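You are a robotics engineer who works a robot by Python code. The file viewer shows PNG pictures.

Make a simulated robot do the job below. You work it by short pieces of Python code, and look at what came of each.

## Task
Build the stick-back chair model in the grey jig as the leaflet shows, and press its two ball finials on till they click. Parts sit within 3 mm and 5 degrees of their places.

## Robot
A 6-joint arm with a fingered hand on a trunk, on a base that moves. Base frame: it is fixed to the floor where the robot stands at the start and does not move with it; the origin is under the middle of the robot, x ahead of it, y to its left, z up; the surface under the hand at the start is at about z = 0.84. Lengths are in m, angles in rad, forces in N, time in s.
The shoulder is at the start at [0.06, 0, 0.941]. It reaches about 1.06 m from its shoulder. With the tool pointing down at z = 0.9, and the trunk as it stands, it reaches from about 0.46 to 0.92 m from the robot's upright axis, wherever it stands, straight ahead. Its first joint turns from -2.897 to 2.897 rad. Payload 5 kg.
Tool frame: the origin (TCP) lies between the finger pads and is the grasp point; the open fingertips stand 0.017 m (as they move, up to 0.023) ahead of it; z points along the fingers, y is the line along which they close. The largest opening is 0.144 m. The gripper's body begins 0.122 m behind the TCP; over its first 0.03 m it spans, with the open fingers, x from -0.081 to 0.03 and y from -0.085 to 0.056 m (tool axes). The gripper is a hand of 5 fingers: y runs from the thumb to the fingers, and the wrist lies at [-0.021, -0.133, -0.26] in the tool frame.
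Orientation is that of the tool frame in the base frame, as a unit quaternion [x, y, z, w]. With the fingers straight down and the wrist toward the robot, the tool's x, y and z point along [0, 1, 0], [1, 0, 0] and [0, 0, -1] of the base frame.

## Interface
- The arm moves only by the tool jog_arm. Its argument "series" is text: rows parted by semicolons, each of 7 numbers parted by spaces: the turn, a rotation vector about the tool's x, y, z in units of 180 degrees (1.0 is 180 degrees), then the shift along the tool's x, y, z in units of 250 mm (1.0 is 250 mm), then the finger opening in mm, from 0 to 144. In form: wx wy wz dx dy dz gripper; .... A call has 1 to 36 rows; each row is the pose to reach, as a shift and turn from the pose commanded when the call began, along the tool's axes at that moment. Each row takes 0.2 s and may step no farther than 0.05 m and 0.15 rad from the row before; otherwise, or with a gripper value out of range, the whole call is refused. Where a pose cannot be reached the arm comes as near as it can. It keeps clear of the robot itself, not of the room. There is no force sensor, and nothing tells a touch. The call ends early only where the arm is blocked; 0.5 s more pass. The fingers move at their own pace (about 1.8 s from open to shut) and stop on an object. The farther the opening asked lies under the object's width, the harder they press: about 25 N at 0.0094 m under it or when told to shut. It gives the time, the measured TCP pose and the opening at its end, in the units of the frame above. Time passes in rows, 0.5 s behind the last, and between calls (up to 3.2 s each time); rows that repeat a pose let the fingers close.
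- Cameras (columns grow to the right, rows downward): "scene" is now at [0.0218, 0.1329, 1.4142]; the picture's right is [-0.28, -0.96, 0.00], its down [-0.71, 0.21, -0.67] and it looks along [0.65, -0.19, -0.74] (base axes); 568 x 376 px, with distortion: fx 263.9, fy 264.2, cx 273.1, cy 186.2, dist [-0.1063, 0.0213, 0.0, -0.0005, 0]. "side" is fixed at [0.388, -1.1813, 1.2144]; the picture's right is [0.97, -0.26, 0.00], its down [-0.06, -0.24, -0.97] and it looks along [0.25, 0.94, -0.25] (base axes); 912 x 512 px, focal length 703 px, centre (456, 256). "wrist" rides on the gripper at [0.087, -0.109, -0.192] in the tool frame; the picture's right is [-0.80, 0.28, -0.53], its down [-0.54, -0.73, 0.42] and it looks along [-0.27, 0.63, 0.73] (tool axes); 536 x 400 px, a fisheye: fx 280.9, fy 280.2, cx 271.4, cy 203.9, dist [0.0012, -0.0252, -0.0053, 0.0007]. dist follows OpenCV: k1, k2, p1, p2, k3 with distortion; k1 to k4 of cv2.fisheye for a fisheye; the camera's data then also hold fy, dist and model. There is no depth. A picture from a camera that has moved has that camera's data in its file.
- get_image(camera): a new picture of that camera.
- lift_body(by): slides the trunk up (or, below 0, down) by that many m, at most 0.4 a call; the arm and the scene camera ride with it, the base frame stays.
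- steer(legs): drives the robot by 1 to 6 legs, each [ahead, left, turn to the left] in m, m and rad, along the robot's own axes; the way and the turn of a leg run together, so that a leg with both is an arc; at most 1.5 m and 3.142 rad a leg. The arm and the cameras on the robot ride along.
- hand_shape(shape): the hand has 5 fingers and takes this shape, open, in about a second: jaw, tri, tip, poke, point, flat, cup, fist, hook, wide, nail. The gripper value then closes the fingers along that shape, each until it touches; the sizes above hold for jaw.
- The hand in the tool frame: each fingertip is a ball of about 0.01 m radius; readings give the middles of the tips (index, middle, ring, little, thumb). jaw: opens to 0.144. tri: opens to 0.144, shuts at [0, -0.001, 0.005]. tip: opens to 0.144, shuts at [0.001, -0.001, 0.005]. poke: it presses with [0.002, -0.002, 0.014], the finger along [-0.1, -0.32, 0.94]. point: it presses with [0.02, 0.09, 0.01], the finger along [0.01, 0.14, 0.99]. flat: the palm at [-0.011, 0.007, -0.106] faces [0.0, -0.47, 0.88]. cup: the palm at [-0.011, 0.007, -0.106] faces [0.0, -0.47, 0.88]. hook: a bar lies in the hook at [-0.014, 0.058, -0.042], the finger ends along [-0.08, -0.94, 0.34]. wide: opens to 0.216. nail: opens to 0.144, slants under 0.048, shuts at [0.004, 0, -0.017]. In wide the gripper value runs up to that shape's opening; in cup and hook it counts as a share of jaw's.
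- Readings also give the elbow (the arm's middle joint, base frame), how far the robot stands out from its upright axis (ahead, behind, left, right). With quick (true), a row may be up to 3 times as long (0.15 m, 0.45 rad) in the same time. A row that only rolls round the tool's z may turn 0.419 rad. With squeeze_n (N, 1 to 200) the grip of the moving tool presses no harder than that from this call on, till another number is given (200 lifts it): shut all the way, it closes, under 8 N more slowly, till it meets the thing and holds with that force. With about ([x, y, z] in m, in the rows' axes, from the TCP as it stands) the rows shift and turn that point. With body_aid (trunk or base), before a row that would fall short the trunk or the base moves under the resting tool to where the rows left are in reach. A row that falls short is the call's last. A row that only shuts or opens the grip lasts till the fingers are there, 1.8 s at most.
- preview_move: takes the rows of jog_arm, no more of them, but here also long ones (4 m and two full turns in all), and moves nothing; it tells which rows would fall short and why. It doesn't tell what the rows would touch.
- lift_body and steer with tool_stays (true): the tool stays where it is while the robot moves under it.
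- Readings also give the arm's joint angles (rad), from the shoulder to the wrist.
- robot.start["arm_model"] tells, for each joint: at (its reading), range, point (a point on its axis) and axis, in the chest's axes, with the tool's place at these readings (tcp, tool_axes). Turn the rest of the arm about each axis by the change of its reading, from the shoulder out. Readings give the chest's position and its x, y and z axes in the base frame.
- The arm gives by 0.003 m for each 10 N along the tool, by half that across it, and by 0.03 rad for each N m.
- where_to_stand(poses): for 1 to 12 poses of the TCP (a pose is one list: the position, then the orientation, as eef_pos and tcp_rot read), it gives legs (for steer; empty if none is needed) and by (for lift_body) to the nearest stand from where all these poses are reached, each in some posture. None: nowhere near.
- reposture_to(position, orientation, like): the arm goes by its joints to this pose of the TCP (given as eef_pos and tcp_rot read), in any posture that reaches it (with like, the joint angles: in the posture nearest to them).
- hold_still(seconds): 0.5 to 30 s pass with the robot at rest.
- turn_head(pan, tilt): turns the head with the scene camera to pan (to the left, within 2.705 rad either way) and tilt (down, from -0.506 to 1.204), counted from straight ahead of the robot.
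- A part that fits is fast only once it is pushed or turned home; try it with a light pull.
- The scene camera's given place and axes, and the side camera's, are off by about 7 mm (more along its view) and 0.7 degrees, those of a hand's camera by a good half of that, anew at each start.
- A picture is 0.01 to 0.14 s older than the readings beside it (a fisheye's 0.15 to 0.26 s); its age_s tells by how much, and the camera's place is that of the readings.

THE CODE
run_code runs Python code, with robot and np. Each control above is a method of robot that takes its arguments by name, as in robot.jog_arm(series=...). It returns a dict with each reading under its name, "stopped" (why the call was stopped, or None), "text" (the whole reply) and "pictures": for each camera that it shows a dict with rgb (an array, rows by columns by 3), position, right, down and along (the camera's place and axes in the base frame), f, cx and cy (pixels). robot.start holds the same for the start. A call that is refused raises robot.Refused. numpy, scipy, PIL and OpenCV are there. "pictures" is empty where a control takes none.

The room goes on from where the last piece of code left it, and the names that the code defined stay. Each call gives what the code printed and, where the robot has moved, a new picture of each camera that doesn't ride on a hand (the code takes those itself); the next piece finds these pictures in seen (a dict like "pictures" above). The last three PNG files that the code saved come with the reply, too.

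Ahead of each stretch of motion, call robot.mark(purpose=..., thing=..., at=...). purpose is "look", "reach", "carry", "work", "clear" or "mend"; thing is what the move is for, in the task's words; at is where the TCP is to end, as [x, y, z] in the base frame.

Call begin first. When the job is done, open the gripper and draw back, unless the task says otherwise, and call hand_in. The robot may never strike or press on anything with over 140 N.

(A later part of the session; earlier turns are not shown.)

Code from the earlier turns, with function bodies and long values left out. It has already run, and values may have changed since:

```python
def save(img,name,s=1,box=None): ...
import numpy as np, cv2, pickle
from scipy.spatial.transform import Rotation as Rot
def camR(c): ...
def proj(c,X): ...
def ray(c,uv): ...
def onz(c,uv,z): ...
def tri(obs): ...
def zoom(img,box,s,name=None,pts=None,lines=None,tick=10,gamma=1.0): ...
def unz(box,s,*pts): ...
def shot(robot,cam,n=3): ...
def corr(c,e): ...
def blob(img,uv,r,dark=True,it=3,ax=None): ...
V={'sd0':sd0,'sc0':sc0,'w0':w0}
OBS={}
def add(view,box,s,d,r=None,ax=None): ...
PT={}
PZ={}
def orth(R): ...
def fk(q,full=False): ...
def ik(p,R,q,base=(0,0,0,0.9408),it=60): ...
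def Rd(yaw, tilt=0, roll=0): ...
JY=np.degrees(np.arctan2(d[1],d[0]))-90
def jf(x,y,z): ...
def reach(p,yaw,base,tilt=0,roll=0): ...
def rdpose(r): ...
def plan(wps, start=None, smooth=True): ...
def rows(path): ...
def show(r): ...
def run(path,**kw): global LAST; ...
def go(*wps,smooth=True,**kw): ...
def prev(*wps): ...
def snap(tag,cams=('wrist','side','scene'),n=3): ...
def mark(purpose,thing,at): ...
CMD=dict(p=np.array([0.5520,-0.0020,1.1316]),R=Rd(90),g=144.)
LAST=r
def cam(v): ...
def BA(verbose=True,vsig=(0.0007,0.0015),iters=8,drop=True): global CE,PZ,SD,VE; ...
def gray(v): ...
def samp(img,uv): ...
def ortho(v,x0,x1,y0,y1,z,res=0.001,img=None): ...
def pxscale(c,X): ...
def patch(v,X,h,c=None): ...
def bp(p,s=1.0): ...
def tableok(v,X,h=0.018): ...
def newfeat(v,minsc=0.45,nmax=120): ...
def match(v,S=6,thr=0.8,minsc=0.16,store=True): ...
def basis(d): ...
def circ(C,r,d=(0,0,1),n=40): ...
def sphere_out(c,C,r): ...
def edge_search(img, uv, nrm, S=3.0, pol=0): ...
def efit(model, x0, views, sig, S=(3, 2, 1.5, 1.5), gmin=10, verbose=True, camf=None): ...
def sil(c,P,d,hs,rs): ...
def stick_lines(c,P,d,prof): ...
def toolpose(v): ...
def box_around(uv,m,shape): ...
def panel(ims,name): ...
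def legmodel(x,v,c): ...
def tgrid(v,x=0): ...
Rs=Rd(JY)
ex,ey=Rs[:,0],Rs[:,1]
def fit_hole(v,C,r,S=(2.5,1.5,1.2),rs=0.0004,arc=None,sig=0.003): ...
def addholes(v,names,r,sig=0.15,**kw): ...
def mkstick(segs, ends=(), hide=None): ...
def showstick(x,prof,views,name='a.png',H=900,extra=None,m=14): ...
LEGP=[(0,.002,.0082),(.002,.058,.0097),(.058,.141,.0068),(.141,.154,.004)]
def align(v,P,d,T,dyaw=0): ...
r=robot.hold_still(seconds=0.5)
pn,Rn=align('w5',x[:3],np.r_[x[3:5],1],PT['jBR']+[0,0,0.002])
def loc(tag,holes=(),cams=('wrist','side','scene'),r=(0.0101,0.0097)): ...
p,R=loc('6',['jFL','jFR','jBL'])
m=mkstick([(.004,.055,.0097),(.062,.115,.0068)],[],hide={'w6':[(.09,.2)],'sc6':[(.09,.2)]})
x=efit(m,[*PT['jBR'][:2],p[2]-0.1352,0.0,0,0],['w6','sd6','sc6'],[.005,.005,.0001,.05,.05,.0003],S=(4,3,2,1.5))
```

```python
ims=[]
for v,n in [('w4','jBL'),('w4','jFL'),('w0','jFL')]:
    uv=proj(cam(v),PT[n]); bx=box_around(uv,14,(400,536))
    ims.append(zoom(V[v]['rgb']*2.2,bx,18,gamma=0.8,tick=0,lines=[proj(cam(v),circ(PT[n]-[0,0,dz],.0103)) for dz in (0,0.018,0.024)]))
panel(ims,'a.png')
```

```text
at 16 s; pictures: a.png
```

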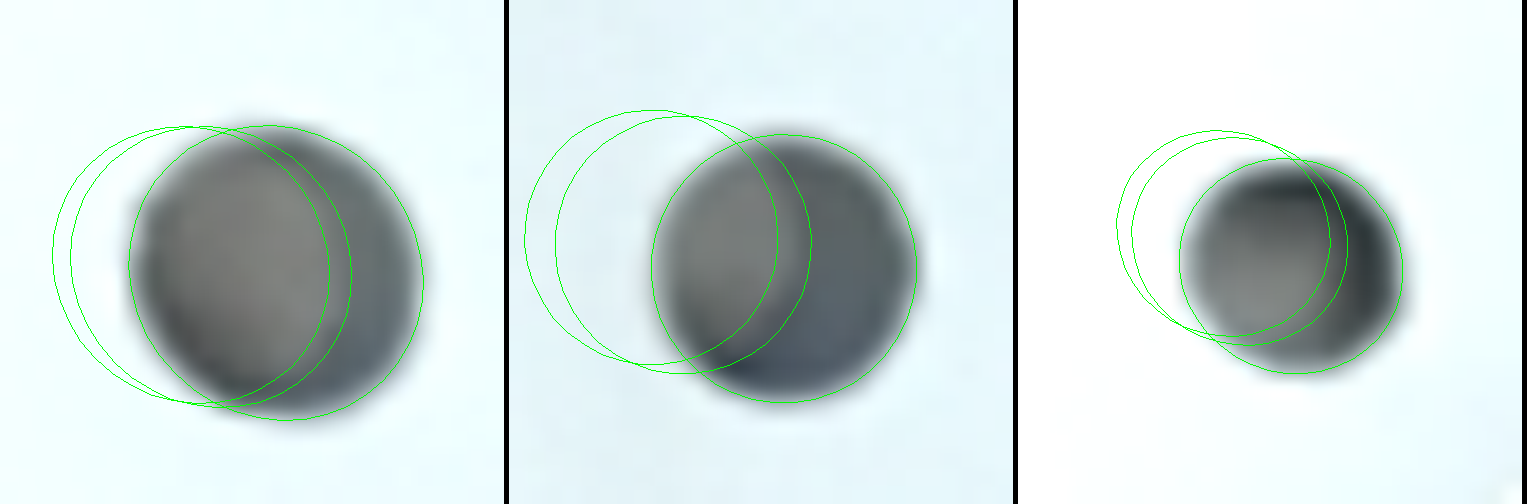

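```python
go((CMD['p']+[0,-0.0003,-0.0215],None,None,0.005),smooth=False)
p,R=loc('7',['jFL','jFR','jBL'])
m=mkstick([(.025,.055,.0097),(.062,.115,.0068)],[(.058,.0097,1)],hide={'w7':[(.09,.2)],'sc7':[(.09,.2)]})
x=efit(m,[*PT['jBR'][:2],p[2]-0.1352,0.0,0,0],['w7','sd7','sc7'],[.005,.005,.0001,.05,.05,.0003],S=(3,2,1.5))
print('bottom - hole',(x[:3]-PT['jBR'])*1000)
showstick(x,LEGP,['w7','sd7','sc7'],extra=[circ(PT['jBR'],.0105)])
```

```text
t 17.0 stopped: None pos [ 0.5265 -0.1234  0.9839] err mm [ 0.1 -0.   1.3] rot err [-0.0033 -0.001  -0.0006] grip 0.007
matches [44, 61] tcp [ 0.5263 -0.124   0.9838] act-cmd [-0.1 -0.6  1.2] [-0.0023 -0.0021 -0.0004]
fit [ 0.5257 -0.1279  0.8486  0.004   0.0135 -0.0001] sd [0.13 0.31 0.1  1.89 5.1  0.03] n [62, 88, 65] med px 0.15
bottom - hole [  0.1846  -0.4161 -17.7228]
at 17 s; pictures: scene, side, a.png
```

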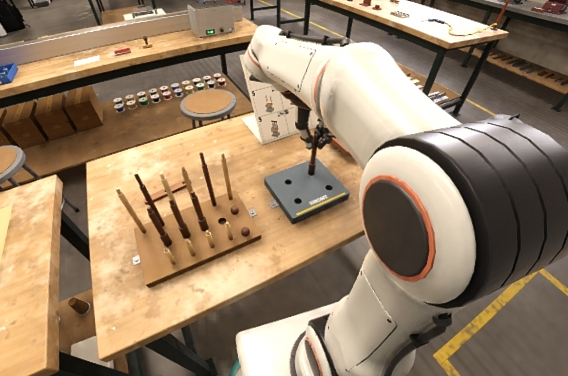

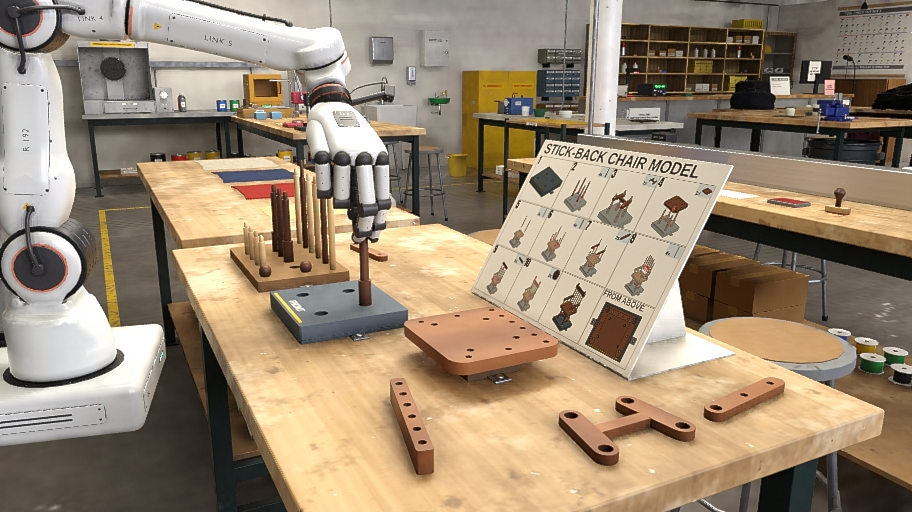

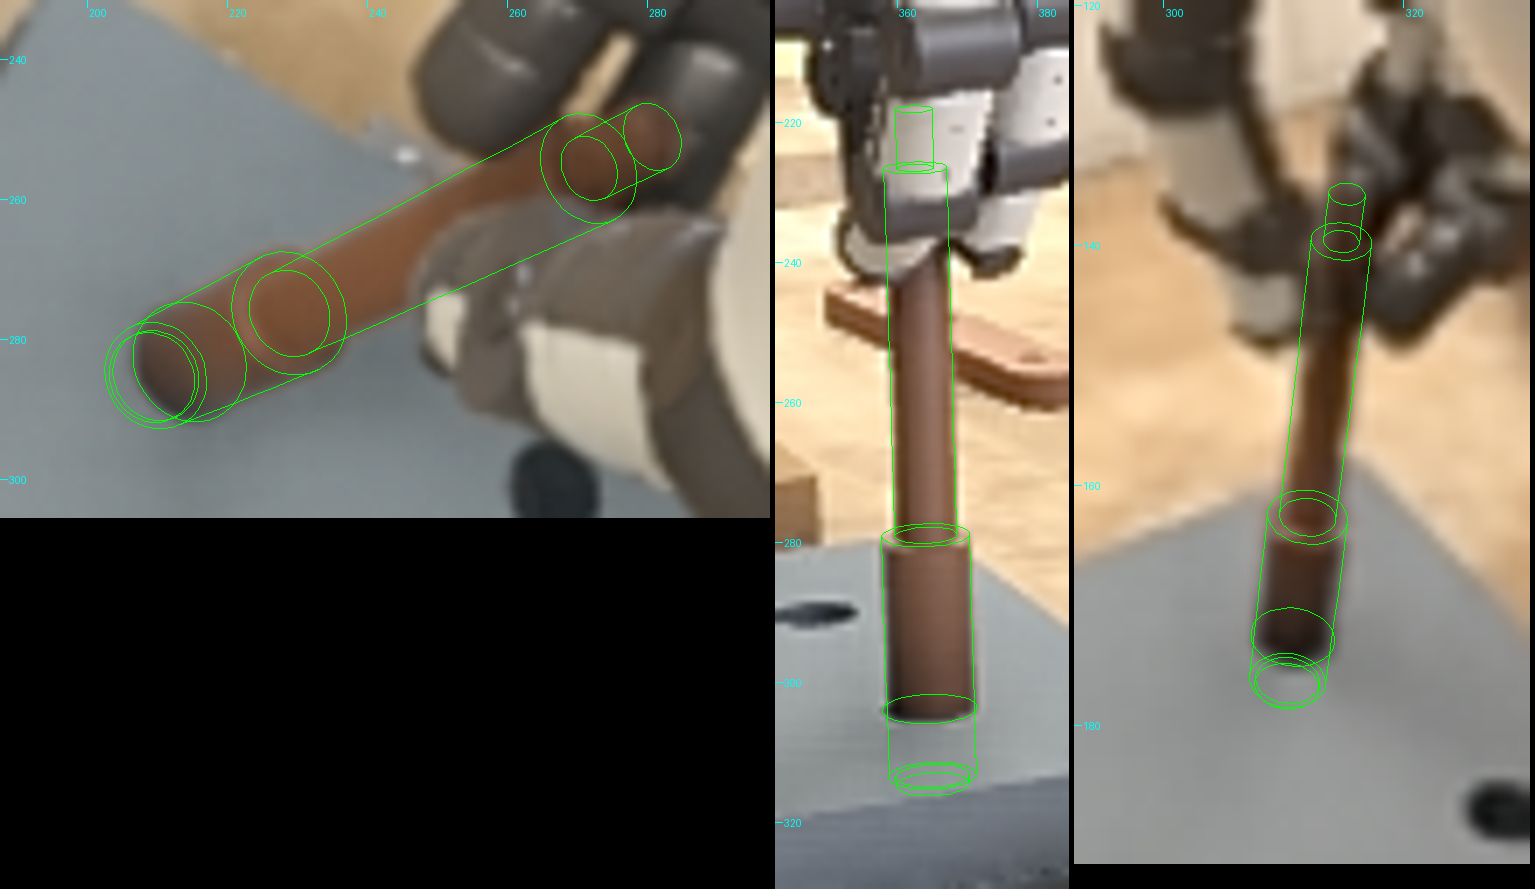

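```python
ZR=PZ['rack']; print(PZ)
def upright(n,segs,ends,views,hide=None):
    m=mkstick(segs,ends,hide)
    return efit(m,[PT[n][0],PT[n][1],ZR,0,0,0],views,[.002,.002,.0001,.003,.003,.001],S=(2.5,1.5,1.2))
RK={}
for n,vs in [('lg1',['w0','w1','sd0','sc0']),('lg2',['w1','w2','w3','sc0','sc4']),('lg3',['w1','w2','w3','sc0','sc4']),('lg4',['sc0','sc4','w1'])]:
    RK[n]=upright(n,[(.003,.038,.0097),(.046,.12,.0068)],[(0,.0097,-1)],vs)
for n,vs in [('sp1',['w0','w1','w2','sd0','sc0']),('po1',['w0','w1','w2','w3','sd0','sc0']),('sp2',['w0','w1','w2','w3','sd0','sc0']),('sp3',['w0','w1','w2','sd0','sc0']),('po2',['w1','sd0','sc0']),('sp4',['sc0','sd0'])]:
    RK[n]=upright(n,[(.003,.14,.005)],[(0,.005,-1)],vs)
for n,vs in [('st1',['w0','sd0','sc0']),('st2',['w0','w1','w2','w3','sc0']),('st3',['w1','sc0']),('st4',['sc0','sd0'])]:
    RK[n]=upright(n,[(.003,.052,.005)],[(0,.005,-1)],vs)
Rr=Rot.from_euler('z',-JY,degrees=True).as_matrix()
for n in RK: print(n,np.round(Rr@(RK[n][:3]-RK['lg1'][:3])*1000,1),RK[n][5])
```

```text
{'jig': np.float64(0.8663568066115628), 'seat': np.float64(0.8845532571378528), 'crest': np.float64(0.8649291920935106), 'H': np.float64(0.8504719653174427), 'arm': np.float64(0.8497362469545628), 'table': np.float64(0.8385400617893629), 'rack': np.float64(0.8573654508805435)}
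fit [0.4309 0.1576 0.8574 0.0013 0.0029 0.0001] sd [0.08 0.11 0.09 0.99 1.37 0.03] n [115, 105, 107, 118] med px 0.19
fit [ 0.4214  0.2048  0.8574 -0.0061 -0.0036  0.    ] sd [0.07 0.07 0.1  1.05 1.04 0.02] n [110, 114, 112, 119, 119] med px 0.15
fit [ 0.4117  0.2519  0.8573 -0.0123 -0.0062  0.0001] sd [0.07 0.05 0.09 2.3  1.1  0.02] n [112, 114, 118, 119, 119] med px 0.16
fit [ 0.402   0.2986  0.8573  0.0021 -0.005   0.0001] sd [0.12 0.09 0.1  2.7  1.53 0.05] n [119, 119, 38] med px 0.14
fit [ 0.4994  0.1227  0.8575 -0.0016  0.0048  0.0003] sd [0.07 0.08 0.09 0.83 0.97 0.03] n [147, 141, 108, 145, 147] med px 0.24
fit [ 0.4896  0.1695  0.8574 -0.0001 -0.001   0.0006] sd [0.04 0.08 0.09 0.41 0.99 0.02] n [147, 144, 141, 141, 147, 120] med px 0.13
fit [0.4797 0.2151 0.8575 0.0009 0.0109 0.0012] sd [0.04 0.1  0.1  0.48 1.42 0.02] n [133, 131, 135, 111, 147, 139] med px 0.21
fit [ 0.4707  0.2642  0.8574 -0.002   0.0005  0.001 ] sd [0.05 0.06 0.1  0.7  0.79 0.02] n [139, 147, 147, 147, 128] med px 0.13
fit [0.4602 0.3106 0.8575 0.0009 0.0008 0.0008] sd [0.08 0.1  0.1  0.94 1.11 0.03] n [129, 147, 147] med px 0.15
fit [ 0.4516  0.3583  0.8574 -0.0017 -0.0016  0.0004] sd [0.14 0.14 0.09 1.54 1.53 0.05] n [147, 140] med px 0.14
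fit [ 0.3722  0.1449  0.8574 -0.0013 -0.0031  0.0008] sd [0.1  0.1  0.1  2.49 2.47 0.05] n [59, 57, 59] med px 0.18
fit [ 0.3624  0.1921  0.8574 -0.0019 -0.0011  0.0009] sd [0.09 0.07 0.1  2.43 2.12 0.03] n [54, 54, 56, 53, 59] med px 0.16
fit [ 0.3528  0.2393  0.8574  0.     -0.0002  0.0008] sd [0.18 0.11 0.1  2.95 2.5  0.06] n [55, 59] med px 0.22
fit [ 0.3428  0.2855  0.8575 -0.001  -0.0013  0.0007] sd [0.12 0.15 0.1  2.7  2.86 0.08] n [59, 59] med px 0.16
lg1 [0. 0. 0.] 5.578216386018786e-05
lg2 [ 0.2 48.1 -0. ] 3.984622544206504e-05
lg3 [ 0.2 96.2 -0.1] 0.00013951844068535316
lg4 [  0.  143.9  -0.1] 6.827688894272312e-05
sp1 [ 60.1 -48.    0.1] 0.0002683087234951509
po1 [59.9 -0.2  0. ] 0.0006398914728414345
sp2 [59.4 46.4  0.1] 0.0011960910720460718
sp3 [60.4 96.4  0. ] 0.0010439986398646836
po2 [ 59.5 144.    0.1] 0.0007592950600362109
sp4 [ 60.7 192.4   0. ] 0.00035503883954556795
st1 [-60.   -0.7   0. ] 0.0008239720841937884
st2 [-60.2  47.5   0. ] 0.0008843060489314066
st3 [-60.   95.7   0. ] 0.0007738810133564607
st4 [-60.5 143.    0.1] 0.0006958497680250248
at 17 s; pictures: none, as the robot has not moved
```

```python
R0c=RK['lg1'][:2].copy()
def rp(i,row,z): return np.r_[R0c+(Rr.T@[0.06*row,0.048*i,0])[:2],z]
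OFF=np.array([0.0003,0.0005,0.0])
def release(g=22,up=0.045,shift=0.002):
    p0=CMD['p'].copy(); e=CMD['R'][:,1]
    return [(p0,None,12,0.01),(p0+e*shift,None,g,0.01,2),(p0+e*shift+[0,0,up],None,g,0.015)]
def fetch(P,pre,via,gopen=20,cshift=0.0027,sq=8,hover=0.05,R=None,gmid=9):
    R=Rs if R is None else R; e=R[:,1]; g=P+OFF+e*0.0005
    go(*pre,*via,(g+[0,0,hover+0.02],R,gopen,0.04),(g+[0,0,hover-0.02],R,gopen,0.018),(g,R,gopen,0.01))
    go((P+OFF-e*cshift,None,gmid,0.0015),(None,None,0,0.01),smooth=False,squeeze_n=sq); print(LAST['fingertips'])
mark('clear','leg',CMD['p']+[0,0,0.045])
go(*release())
snap('8',('side',))
mark('reach','second leg',rp(1,0,0.977))
fetch(rp(1,0,0.977),[],[(np.r_[0.445,0.07,1.06],Rs,20,0.04)])
p,R=loc('9',cams=('wrist','side')); print('leg in tool',R.T@(rp(1,0,0.972)-p))
panel([zoom(V['w9']['rgb'],(160,190,340,370),4,tick=20,gamma=0.7),zoom(V['sd7']['rgb'],(340,200,390,320),7),zoom(V['sd9']['rgb'],(340,200,390,320),7)],'a.png')
```

```text
t 19.6 stopped: None pos [ 0.5259 -0.1264  1.0301] err mm [-0.9 -1.   2.4] rot err [-0.0031 -0.003  -0.0006] grip 0.0237
t 24.2 stopped: None pos [0.4225 0.2039 0.9785] err mm [ 0.9 -0.8  1.5] rot err [-0.002  -0.0002 -0.0043] grip 0.0202
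t 26.1 stopped: None pos [0.421  0.2092 0.977 ] err mm [0.  1.4 0. ] rot err [-0.004  -0.0004 -0.0043] grip 0.0044
[[0.0132, 0.0113, 0.0059], [-0.012, 0.0097, 0.0057], [-0.0343, -0.0097, -0.0859], [-0.0508, -0.0109, -0.0948], [-0.0003, -0.0132, 0.0038]]
matches [93] tcp [0.4204 0.2073 0.9765] act-cmd [-0.6 -0.5 -0.5] [-0.0023 -0.0025 -0.0038]
leg in tool [0.0003 0.0027 0.0045]
at 26 s; pictures: scene, side, a.png
```

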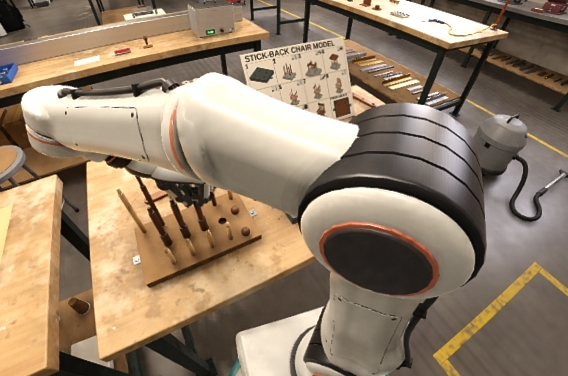

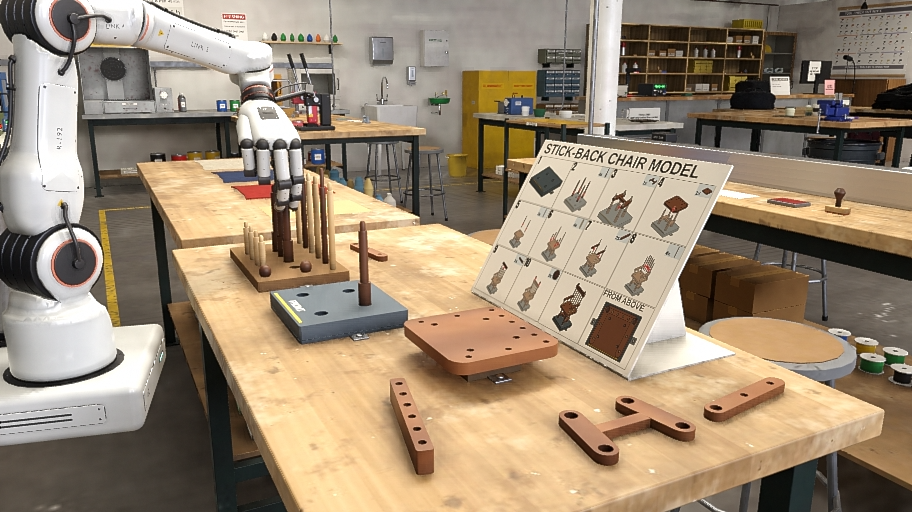

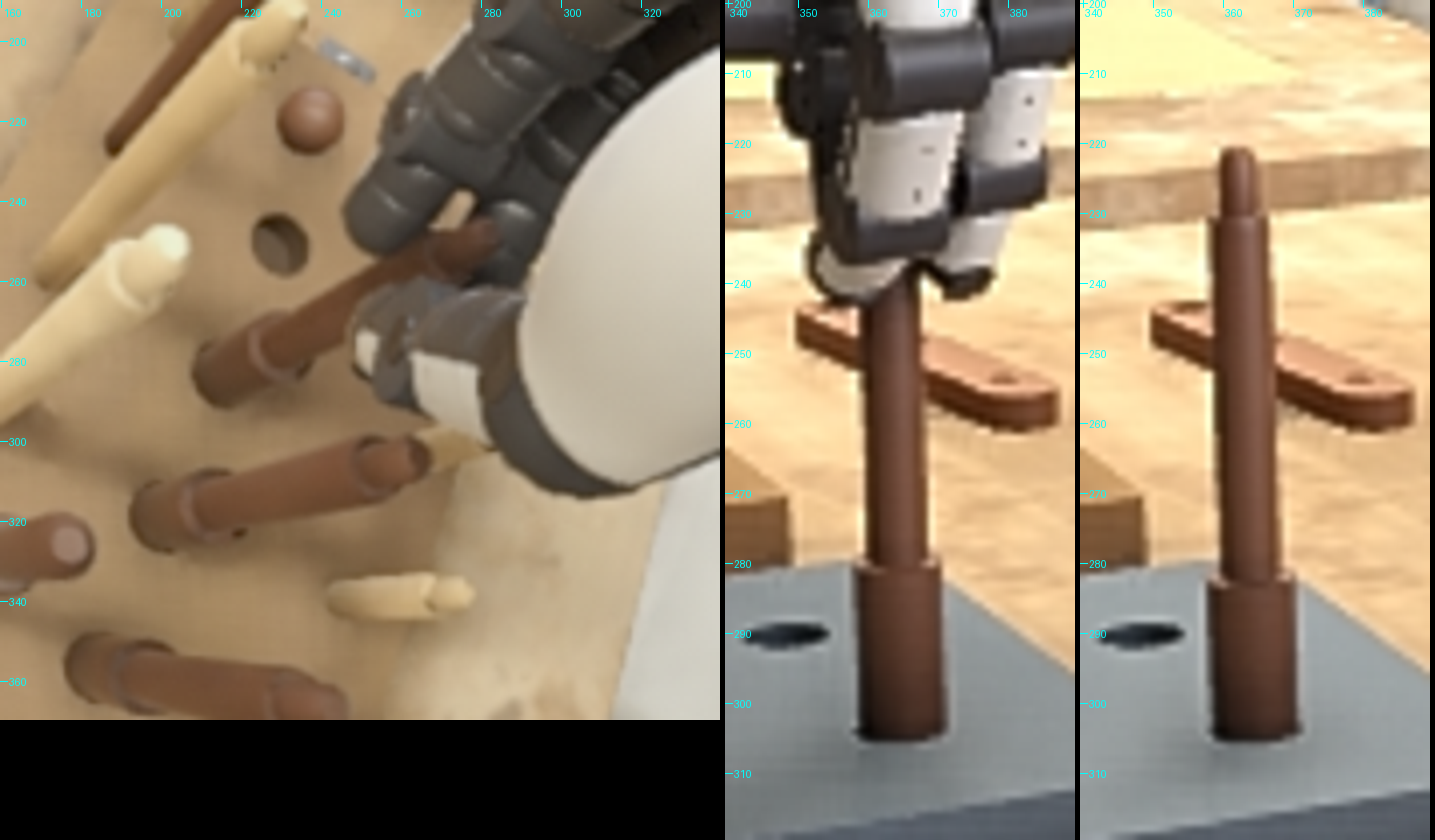

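```python
def carry_leg(hole,via):
    h=np.r_[PT[hole][:2],1.008]-ey*0.0027+OFF
    mark('carry','leg',np.r_[h[:2],0.978]); p0=CMD['p'].copy()
    go((p0+[0,0,0.02],None,None,0.01),(p0+[0,0,0.06],None,None,0.02),*[(np.array(v),None,None,0.04) for v in via],(np.r_[h[:2],1.03],None,None,0.035),(h,None,None,0.008))
def meas_leg(tag,hole,others,L=None,x0=None,views=None):
    p,R=loc(tag,others); print(LAST['fingertips'][0],LAST['fingertips'][1],LAST['fingertips'][4])
    vs=views or ['w'+tag,'sd'+tag,'sc'+tag]
    m=mkstick([(.004,.055,.0097),(.062,.115,.0068)],[(0.0005,.0088,-1)] if L is None else [],hide={'w'+tag:[(.09,.2)],'sc'+tag:[(.09,.2)]})
    best=None
    for sx in ([-.05,0,.05] if x0 is None else [0]):
        top=p+R@[0,.0027,.005]; z=p[2]-(L or 0.134); s=np.array([sx,0]); 
        x=efit(m,[*(top[:2]-s*(top[2]-z)),z,*s,0],vs,[.005,.005,.0001 if L else .003,.05,.05,.0003],S=(4,3,2,1.5),verbose=False)
        sc=sum((np.abs(((proj(cam(v),m(x,v,cam(v))[0])-EF[v][0])*EF[v][1]).sum(1))[EF[v][2]]<0.5).sum() for v in vs)
        if best is None or sc>best[0]: best=(sc,x)
    x=efit(m,best[1],vs,[.005,.005,.0001 if L else .003,.05,.05,.0003],S=(1.5,))
    d=np.r_[x[3:5],1]; print('inliers',best[0],'bottom - hole',np.round((x[:3]-PT[hole])*1000,2),'len',p[2]-x[2],'at pads',R.T@(x[:3]+d*(p[2]-.005-x[2])-p))
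    showstick(x,LEGP,vs,extra=[circ(PT[hole],.0105)],H=700); return x,p[2]-x[2]
carry_leg('jFR',[(0.43,0.07,1.04)])
x,Lg=meas_leg('10','jFR',['jFL','jBL'])
```

```text
t 31.1 stopped: None pos [ 0.4553 -0.1499  1.0085] err mm [-0.1  1.1  0.5] rot err [-0.002  -0.0002 -0.0003] grip 0.004
matches [38, 58] tcp [ 0.4544 -0.1516  1.0085] act-cmd [-1.  -0.5  0.5] [-0.0014 -0.0018 -0.0007]
[0.0132, 0.0113, 0.0059] [-0.0136, 0.0096, 0.0043] [-0.0003, -0.0132, 0.0038]
fit [ 0.4536 -0.1493  0.8754  0.0166 -0.0393 -0.0002] sd [0.07 0.14 0.17 1.17 2.87 0.03] n [88, 115, 89] med px 0.16
inliers 250 bottom - hole [-2.27  4.66  8.32] len 0.13312509075557877 at pads [0.0008 0.0029 0.005 ]
at 31 s; pictures: scene, side, a.png
```

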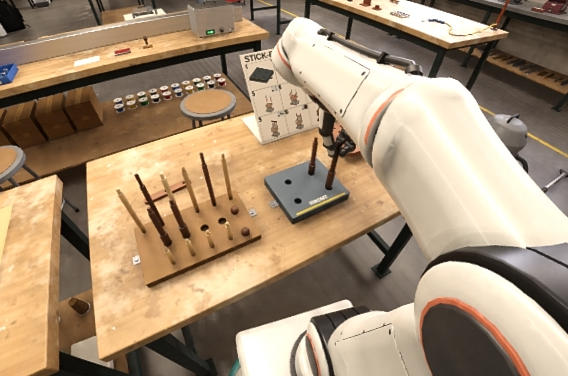

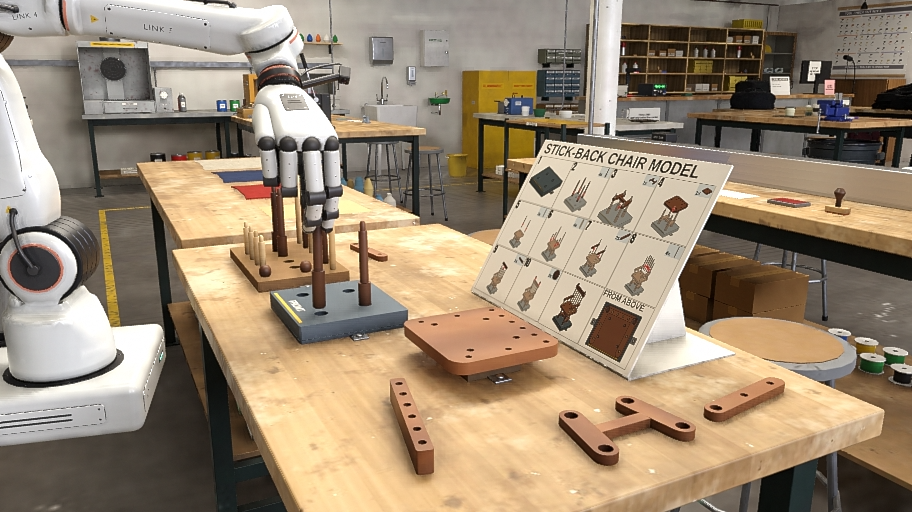

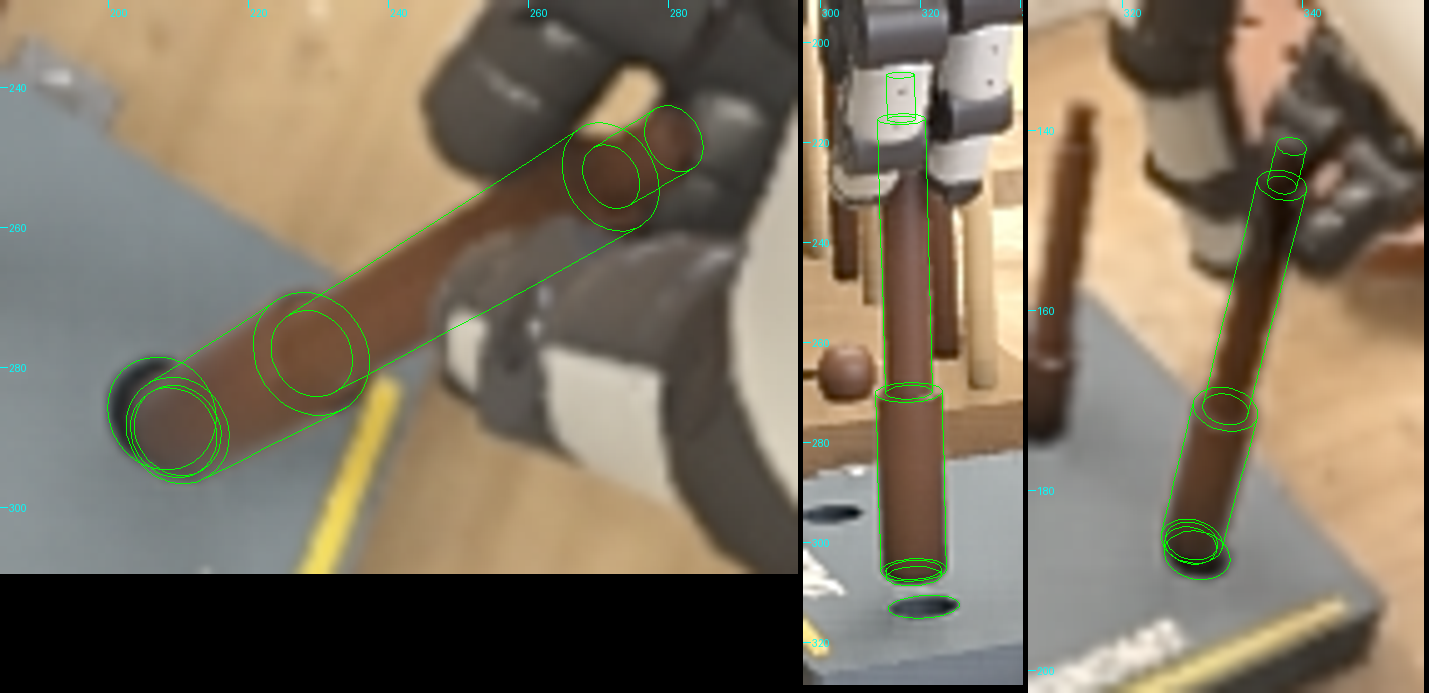

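```python
def seat_leg(tag0,x,Lg,hole,others,tag):
    pn,Rn=align('w'+tag0,x[:3],np.r_[x[3:5],1],PT[hole]+[0,0,0.0025])
    go((pn,Rn,None,0.003),smooth=False)
    x,_=meas_leg(tag,hole,others,L=Lg,x0=1); e=x[:3]-PT[hole]
    if np.hypot(*e[:2])<0.0013 and np.hypot(*x[3:5])<0.025:
        go((CMD['p']+[-e[0]*.5,-e[1]*.5,-e[2]-0.002],None,None,0.003),(CMD['p']+[-e[0]*.5,-e[1]*.5,-e[2]-0.0225],None,None,0.006),smooth=False); print('inserted'); return True,x
    return False,x
ok,x=seat_leg('10',x,Lg,'jFR',['jFL','jBL'],'11')
```

```text
t 32.0 stopped: None pos [ 0.456  -0.1499  1.0048] err mm [0.6 0.6 2.6] rot err [ 0.0009 -0.0014 -0.0003] grip 0.004
matches [36, 57] tcp [ 0.455  -0.1501  1.0029] act-cmd [-0.5  0.4  0.8] [ 0.0013 -0.0026 -0.001 ]
[0.0132, 0.0113, 0.0059] [-0.0136, 0.0096, 0.0043] [-0.0003, -0.0132, 0.0038]
fit [ 0.4563 -0.1533  0.8698 -0.0008  0.0043 -0.0002] sd [0.08 0.19 0.1  1.23 3.47 0.03] n [79, 106, 80] med px 0.14
inliers 236 bottom - hole [0.5  0.79 2.51] len 0.1331323194052455 at pads [0.0006 0.0026 0.0051]
t 33.6 stopped: None pos [ 0.4553 -0.1505  0.9788] err mm [0.1 0.4 1.6] rot err [-0.0013  0.0004 -0.0004] grip 0.004
inserted
at 34 s; pictures: scene, side, a.png
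```

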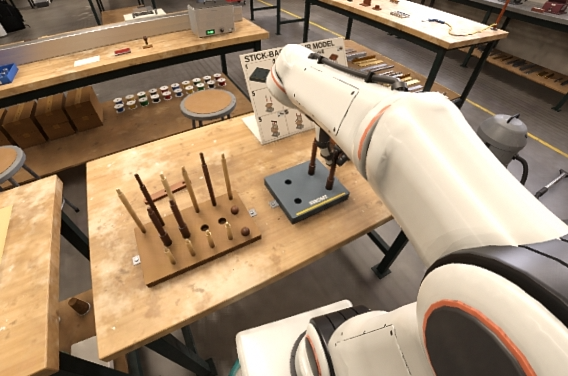

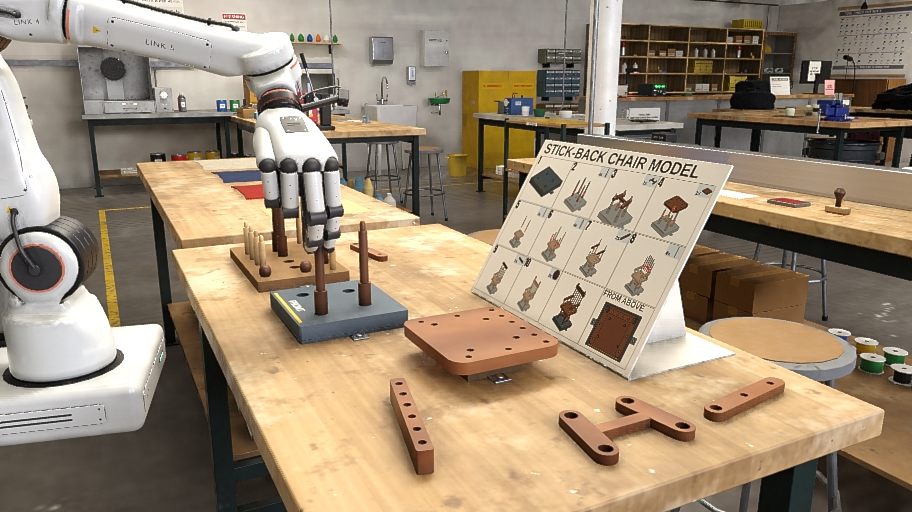

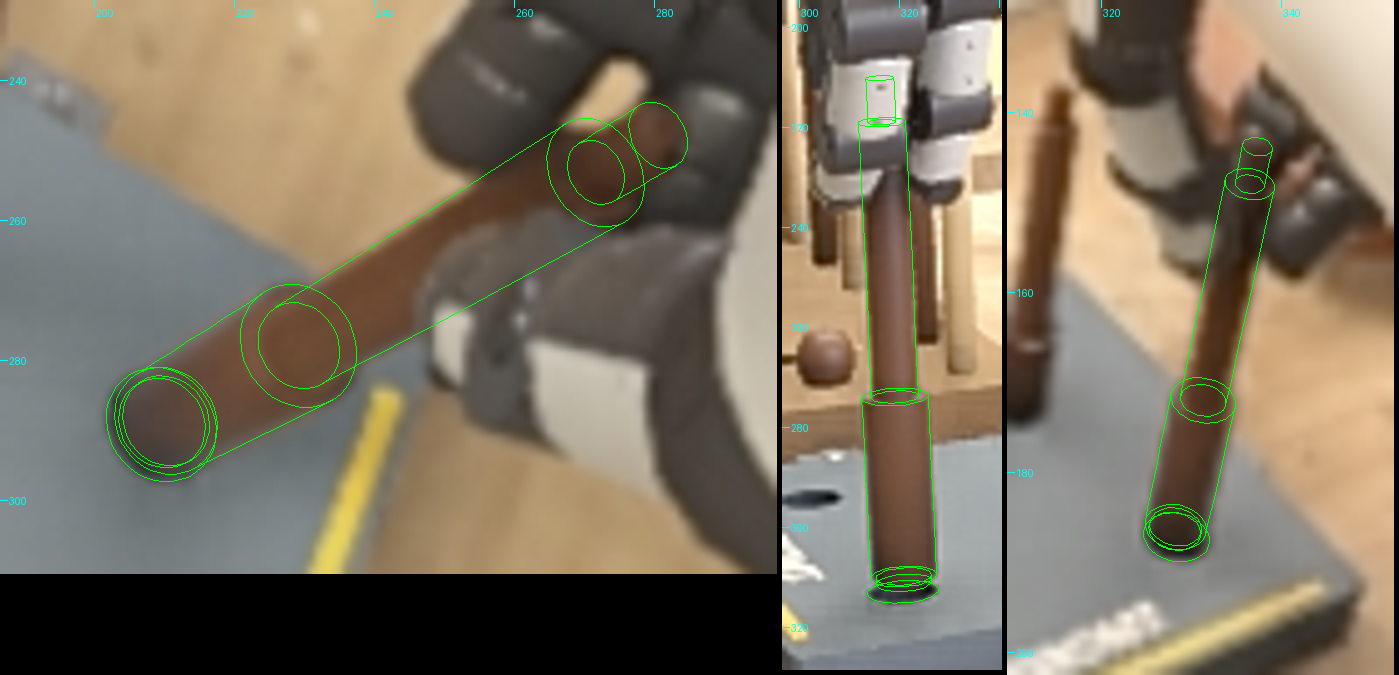

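```python
mark('clear','leg',CMD['p']+[0,0,0.045])
go(*release())
mark('reach','third leg',rp(2,0,0.977))
fetch(rp(2,0,0.977),[],[(np.r_[0.43,0.07,1.06],Rs,20,0.045)])
assert 0.002<LAST['grip_width']<0.011
carry_leg('jBL',[(0.44,0.07,1.04)])
x,Lg=meas_leg('12','jBL',['jFL'])
```

```text
t 36.1 stopped: None pos [ 0.4554 -0.1522  1.0221] err mm [-0.2  0.6 -0.1] rot err [ 0.0009 -0.0014 -0.0003] grip 0.0238
t 40.5 stopped: None pos [0.4113 0.2554 0.9796] err mm [-0.7  3.7  2.6] rot err [-0.0038 -0.0024 -0.0023] grip 0.022
t 42.0 stopped: None pos [0.4112 0.2563 0.9771] err mm [-0.1  1.5  0.1] rot err [-0.0038 -0.0024 -0.0023] grip 0.0047
[[0.0119, 0.009, 0.0061], [-0.0121, 0.0121, 0.0051], [-0.0348, -0.0102, -0.0813], [-0.0507, -0.0126, -0.09], [0.0001, -0.0138, 0.0039]]
t 46.0 stopped: None pos [ 0.5102 -0.0444  1.0099] err mm [1.2 1.2 1.9] rot err [ 0.0022 -0.0018 -0.0023] grip 0.004
matches [65, 52] tcp [ 0.5096 -0.0454  1.0082] act-cmd [0.6 0.3 0.2] [ 0.001  -0.0005 -0.0021]
[0.0125, 0.0086, 0.0046] [-0.0128, 0.0116, 0.0052] [0.0, -0.0133, 0.0046]
fit [ 0.5083 -0.0452  0.8751  0.0021 -0.021  -0.0003] sd [0.08 0.15 0.19 1.3  3.   0.03] n [89, 115, 89] med px 0.17
inliers 266 bottom - hole [-1.01  3.63  7.82] len 0.1330810110002546 at pads [-0.0015  0.0022  0.005 ]
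at 46 s; pictures: scene, side, a.png
```

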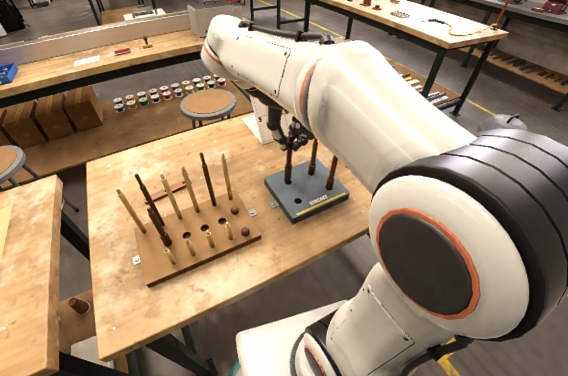

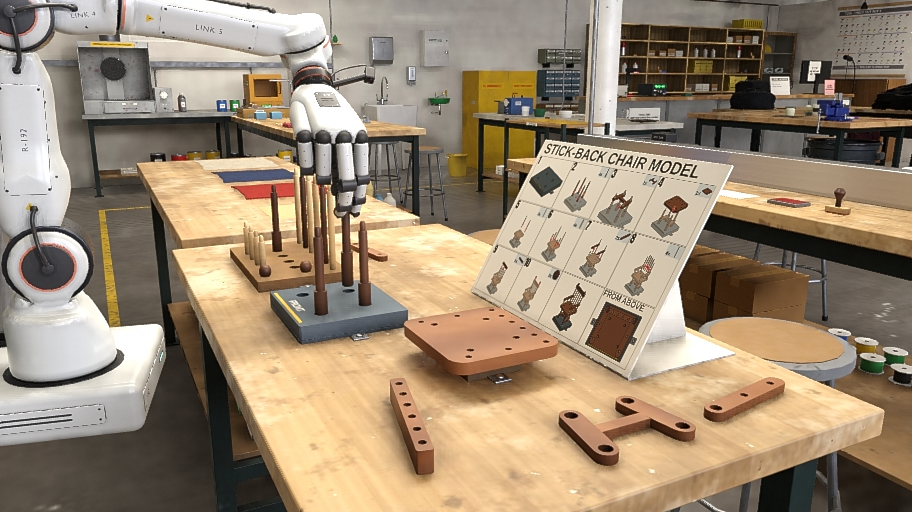

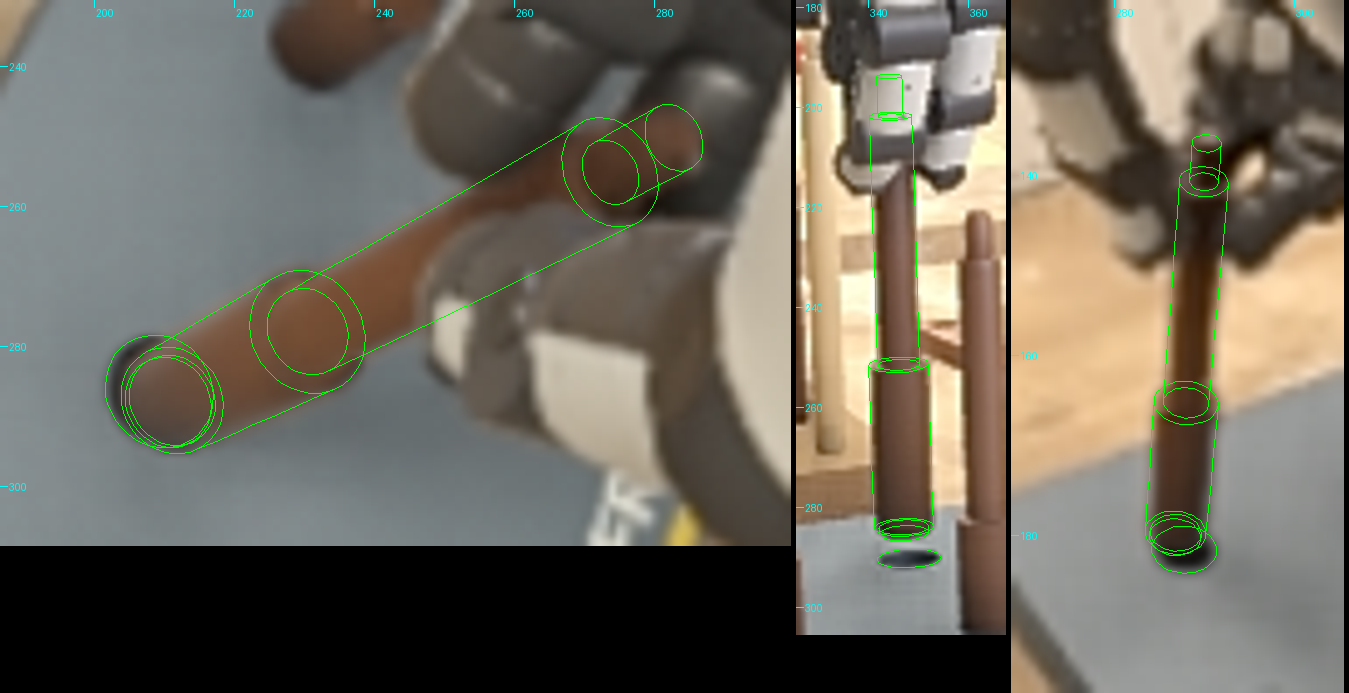

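```python
ok,x=seat_leg('12',x,Lg,'jBL',['jFL'],'13')
snap('14',('side',)); zoom(V['sd14']['rgb'],(290,190,400,330),6,'b.png')
```

```text
t 46.8 stopped: None pos [ 0.5103 -0.0466  1.0043] err mm [ 0.6 -0.1  1.6] rot err [-0.0007 -0.0021 -0.0023] grip 0.0045
matches [63, 48] tcp [ 0.5099 -0.0464  1.0035] act-cmd [0.1 0.  0.8] [ 0.0007 -0.0022 -0.0012]
[0.0125, 0.0086, 0.0046] [-0.0128, 0.0116, 0.0052] [-0.0011, -0.0141, 0.0042]
fit [ 0.509  -0.05    0.8704 -0.005   0.0045 -0.0003] sd [0.09 0.19 0.1  1.36 3.4  0.03] n [79, 106, 80] med px 0.14
inliers 249 bottom - hole [-0.41 -1.17  3.18] len 0.13309111742309476 at pads [-0.0021  0.0025  0.0051]
t 48.4 stopped: None pos [ 0.5086 -0.0458  0.98  ] err mm [-1.3  0.1  3. ] rot err [-0.0005 -0.0041 -0.0023] grip 0.0046
inserted
at 48 s; pictures: scene, side, a.png, b.png
```

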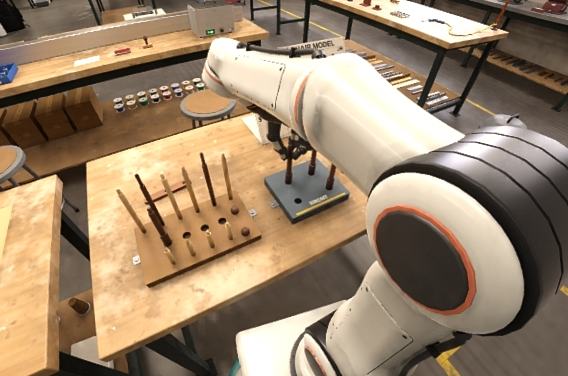

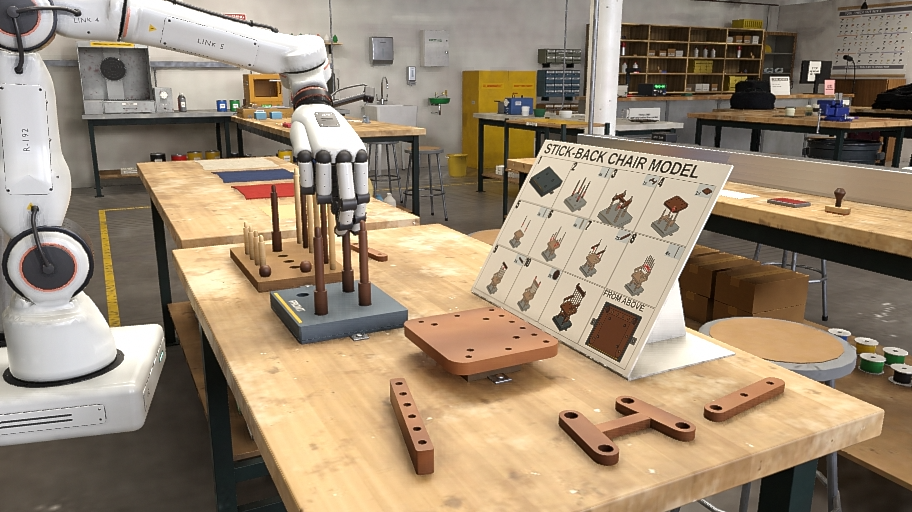

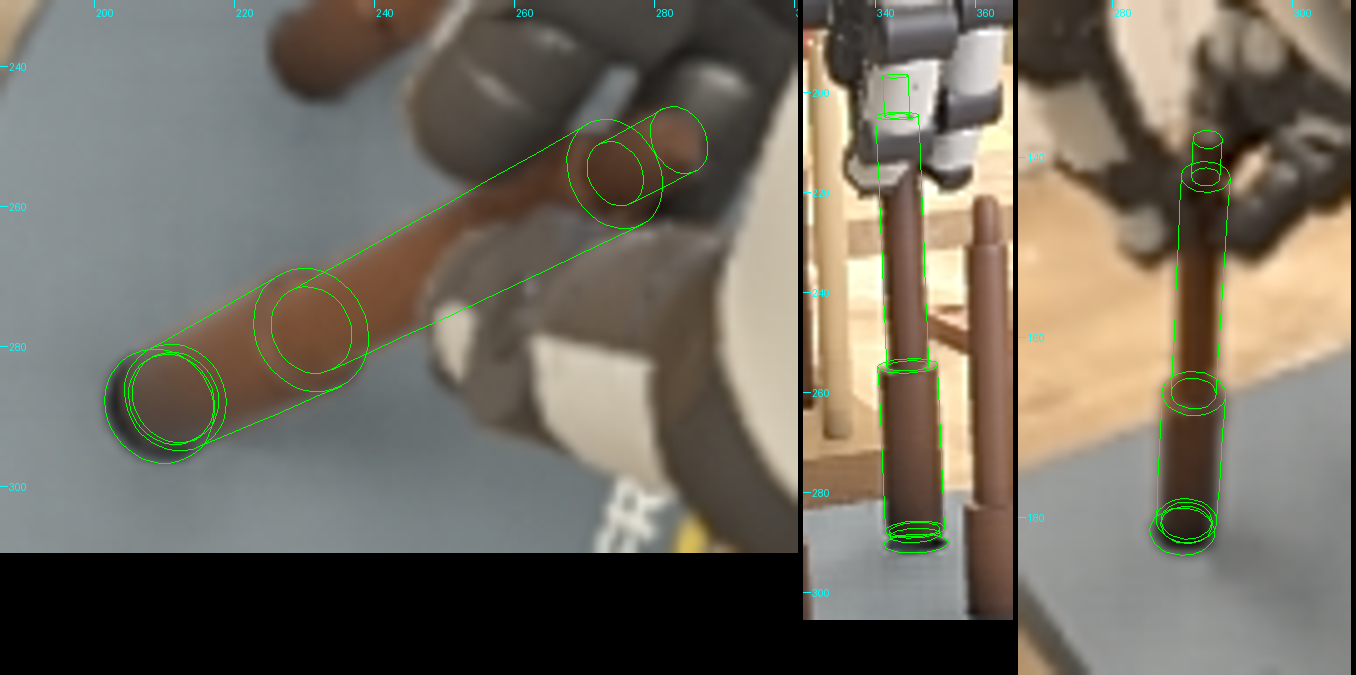

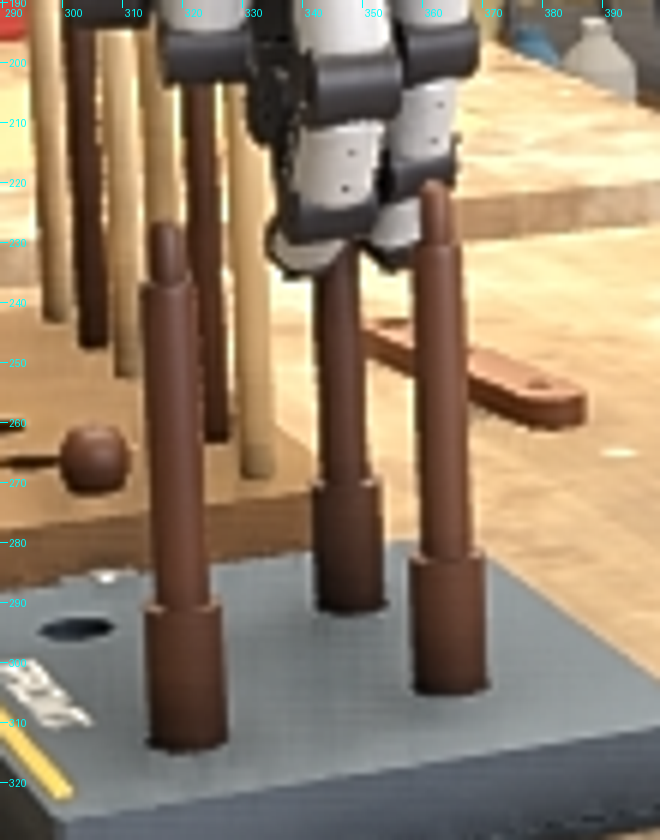

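```python
mark('clear','leg',CMD['p']+[0,0,0.045])
go(*release(shift=0.0015))
mark('reach','fourth leg',rp(3,0,0.977))
fetch(rp(3,0,0.977),[],[(np.r_[0.44,0.07,1.06],Rs,20,0.045)])
assert 0.002<LAST['grip_width']<0.011
carry_leg('jFL',[(0.42,0.12,1.04)])
x,Lg=meas_leg('15','jFL',[])
```

```text
t 51.5 stopped: None pos [ 0.5094 -0.047   1.023 ] err mm [-0.8  0.3  1. ] rot err [-0.0007 -0.0021 -0.0023] grip 0.0224
t 55.3 stopped: None pos [0.402  0.2992 0.9778] err mm [-0.3  0.5  0.8] rot err [ 0.002   0.0002 -0.0043] grip 0.0215
t 57.4 stopped: None pos [0.4012 0.3034 0.9767] err mm [-0.5  1.6 -0.3] rot err [ 0.002   0.0002 -0.0023] grip 0.0037
[[0.0123, 0.0133, 0.0064], [-0.013, 0.0101, 0.0051], [-0.0344, -0.0099, -0.0853], [-0.0511, -0.0096, -0.0932], [0.0002, -0.0117, 0.004]]
t 61.5 stopped: None pos [ 0.4337 -0.0491  1.0091] err mm [-0.5 -0.   1.1] rot err [ 0.002   0.0002 -0.0023] grip 0.0023
matches [56, 47] tcp [ 0.433  -0.0494  1.0078] act-cmd [-1.2 -0.3 -0.2] [ 0.0001 -0.0024 -0.0016]
[0.0115, 0.0128, 0.0053] [-0.013, 0.0101, 0.0051] [0.0002, -0.0117, 0.004]
fit [ 0.4334 -0.0527  0.8758  0.0089  0.0013 -0.0003] sd [0.08 0.15 0.18 1.3  2.93 0.03] n [85, 115, 89] med px 0.16
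inliers 247 bottom - hole [-1.07 -0.48  8.65] len 0.1319991274433061 at pads [0.0008 0.0034 0.005 ]
at 62 s; pictures: scene, side, a.png
```

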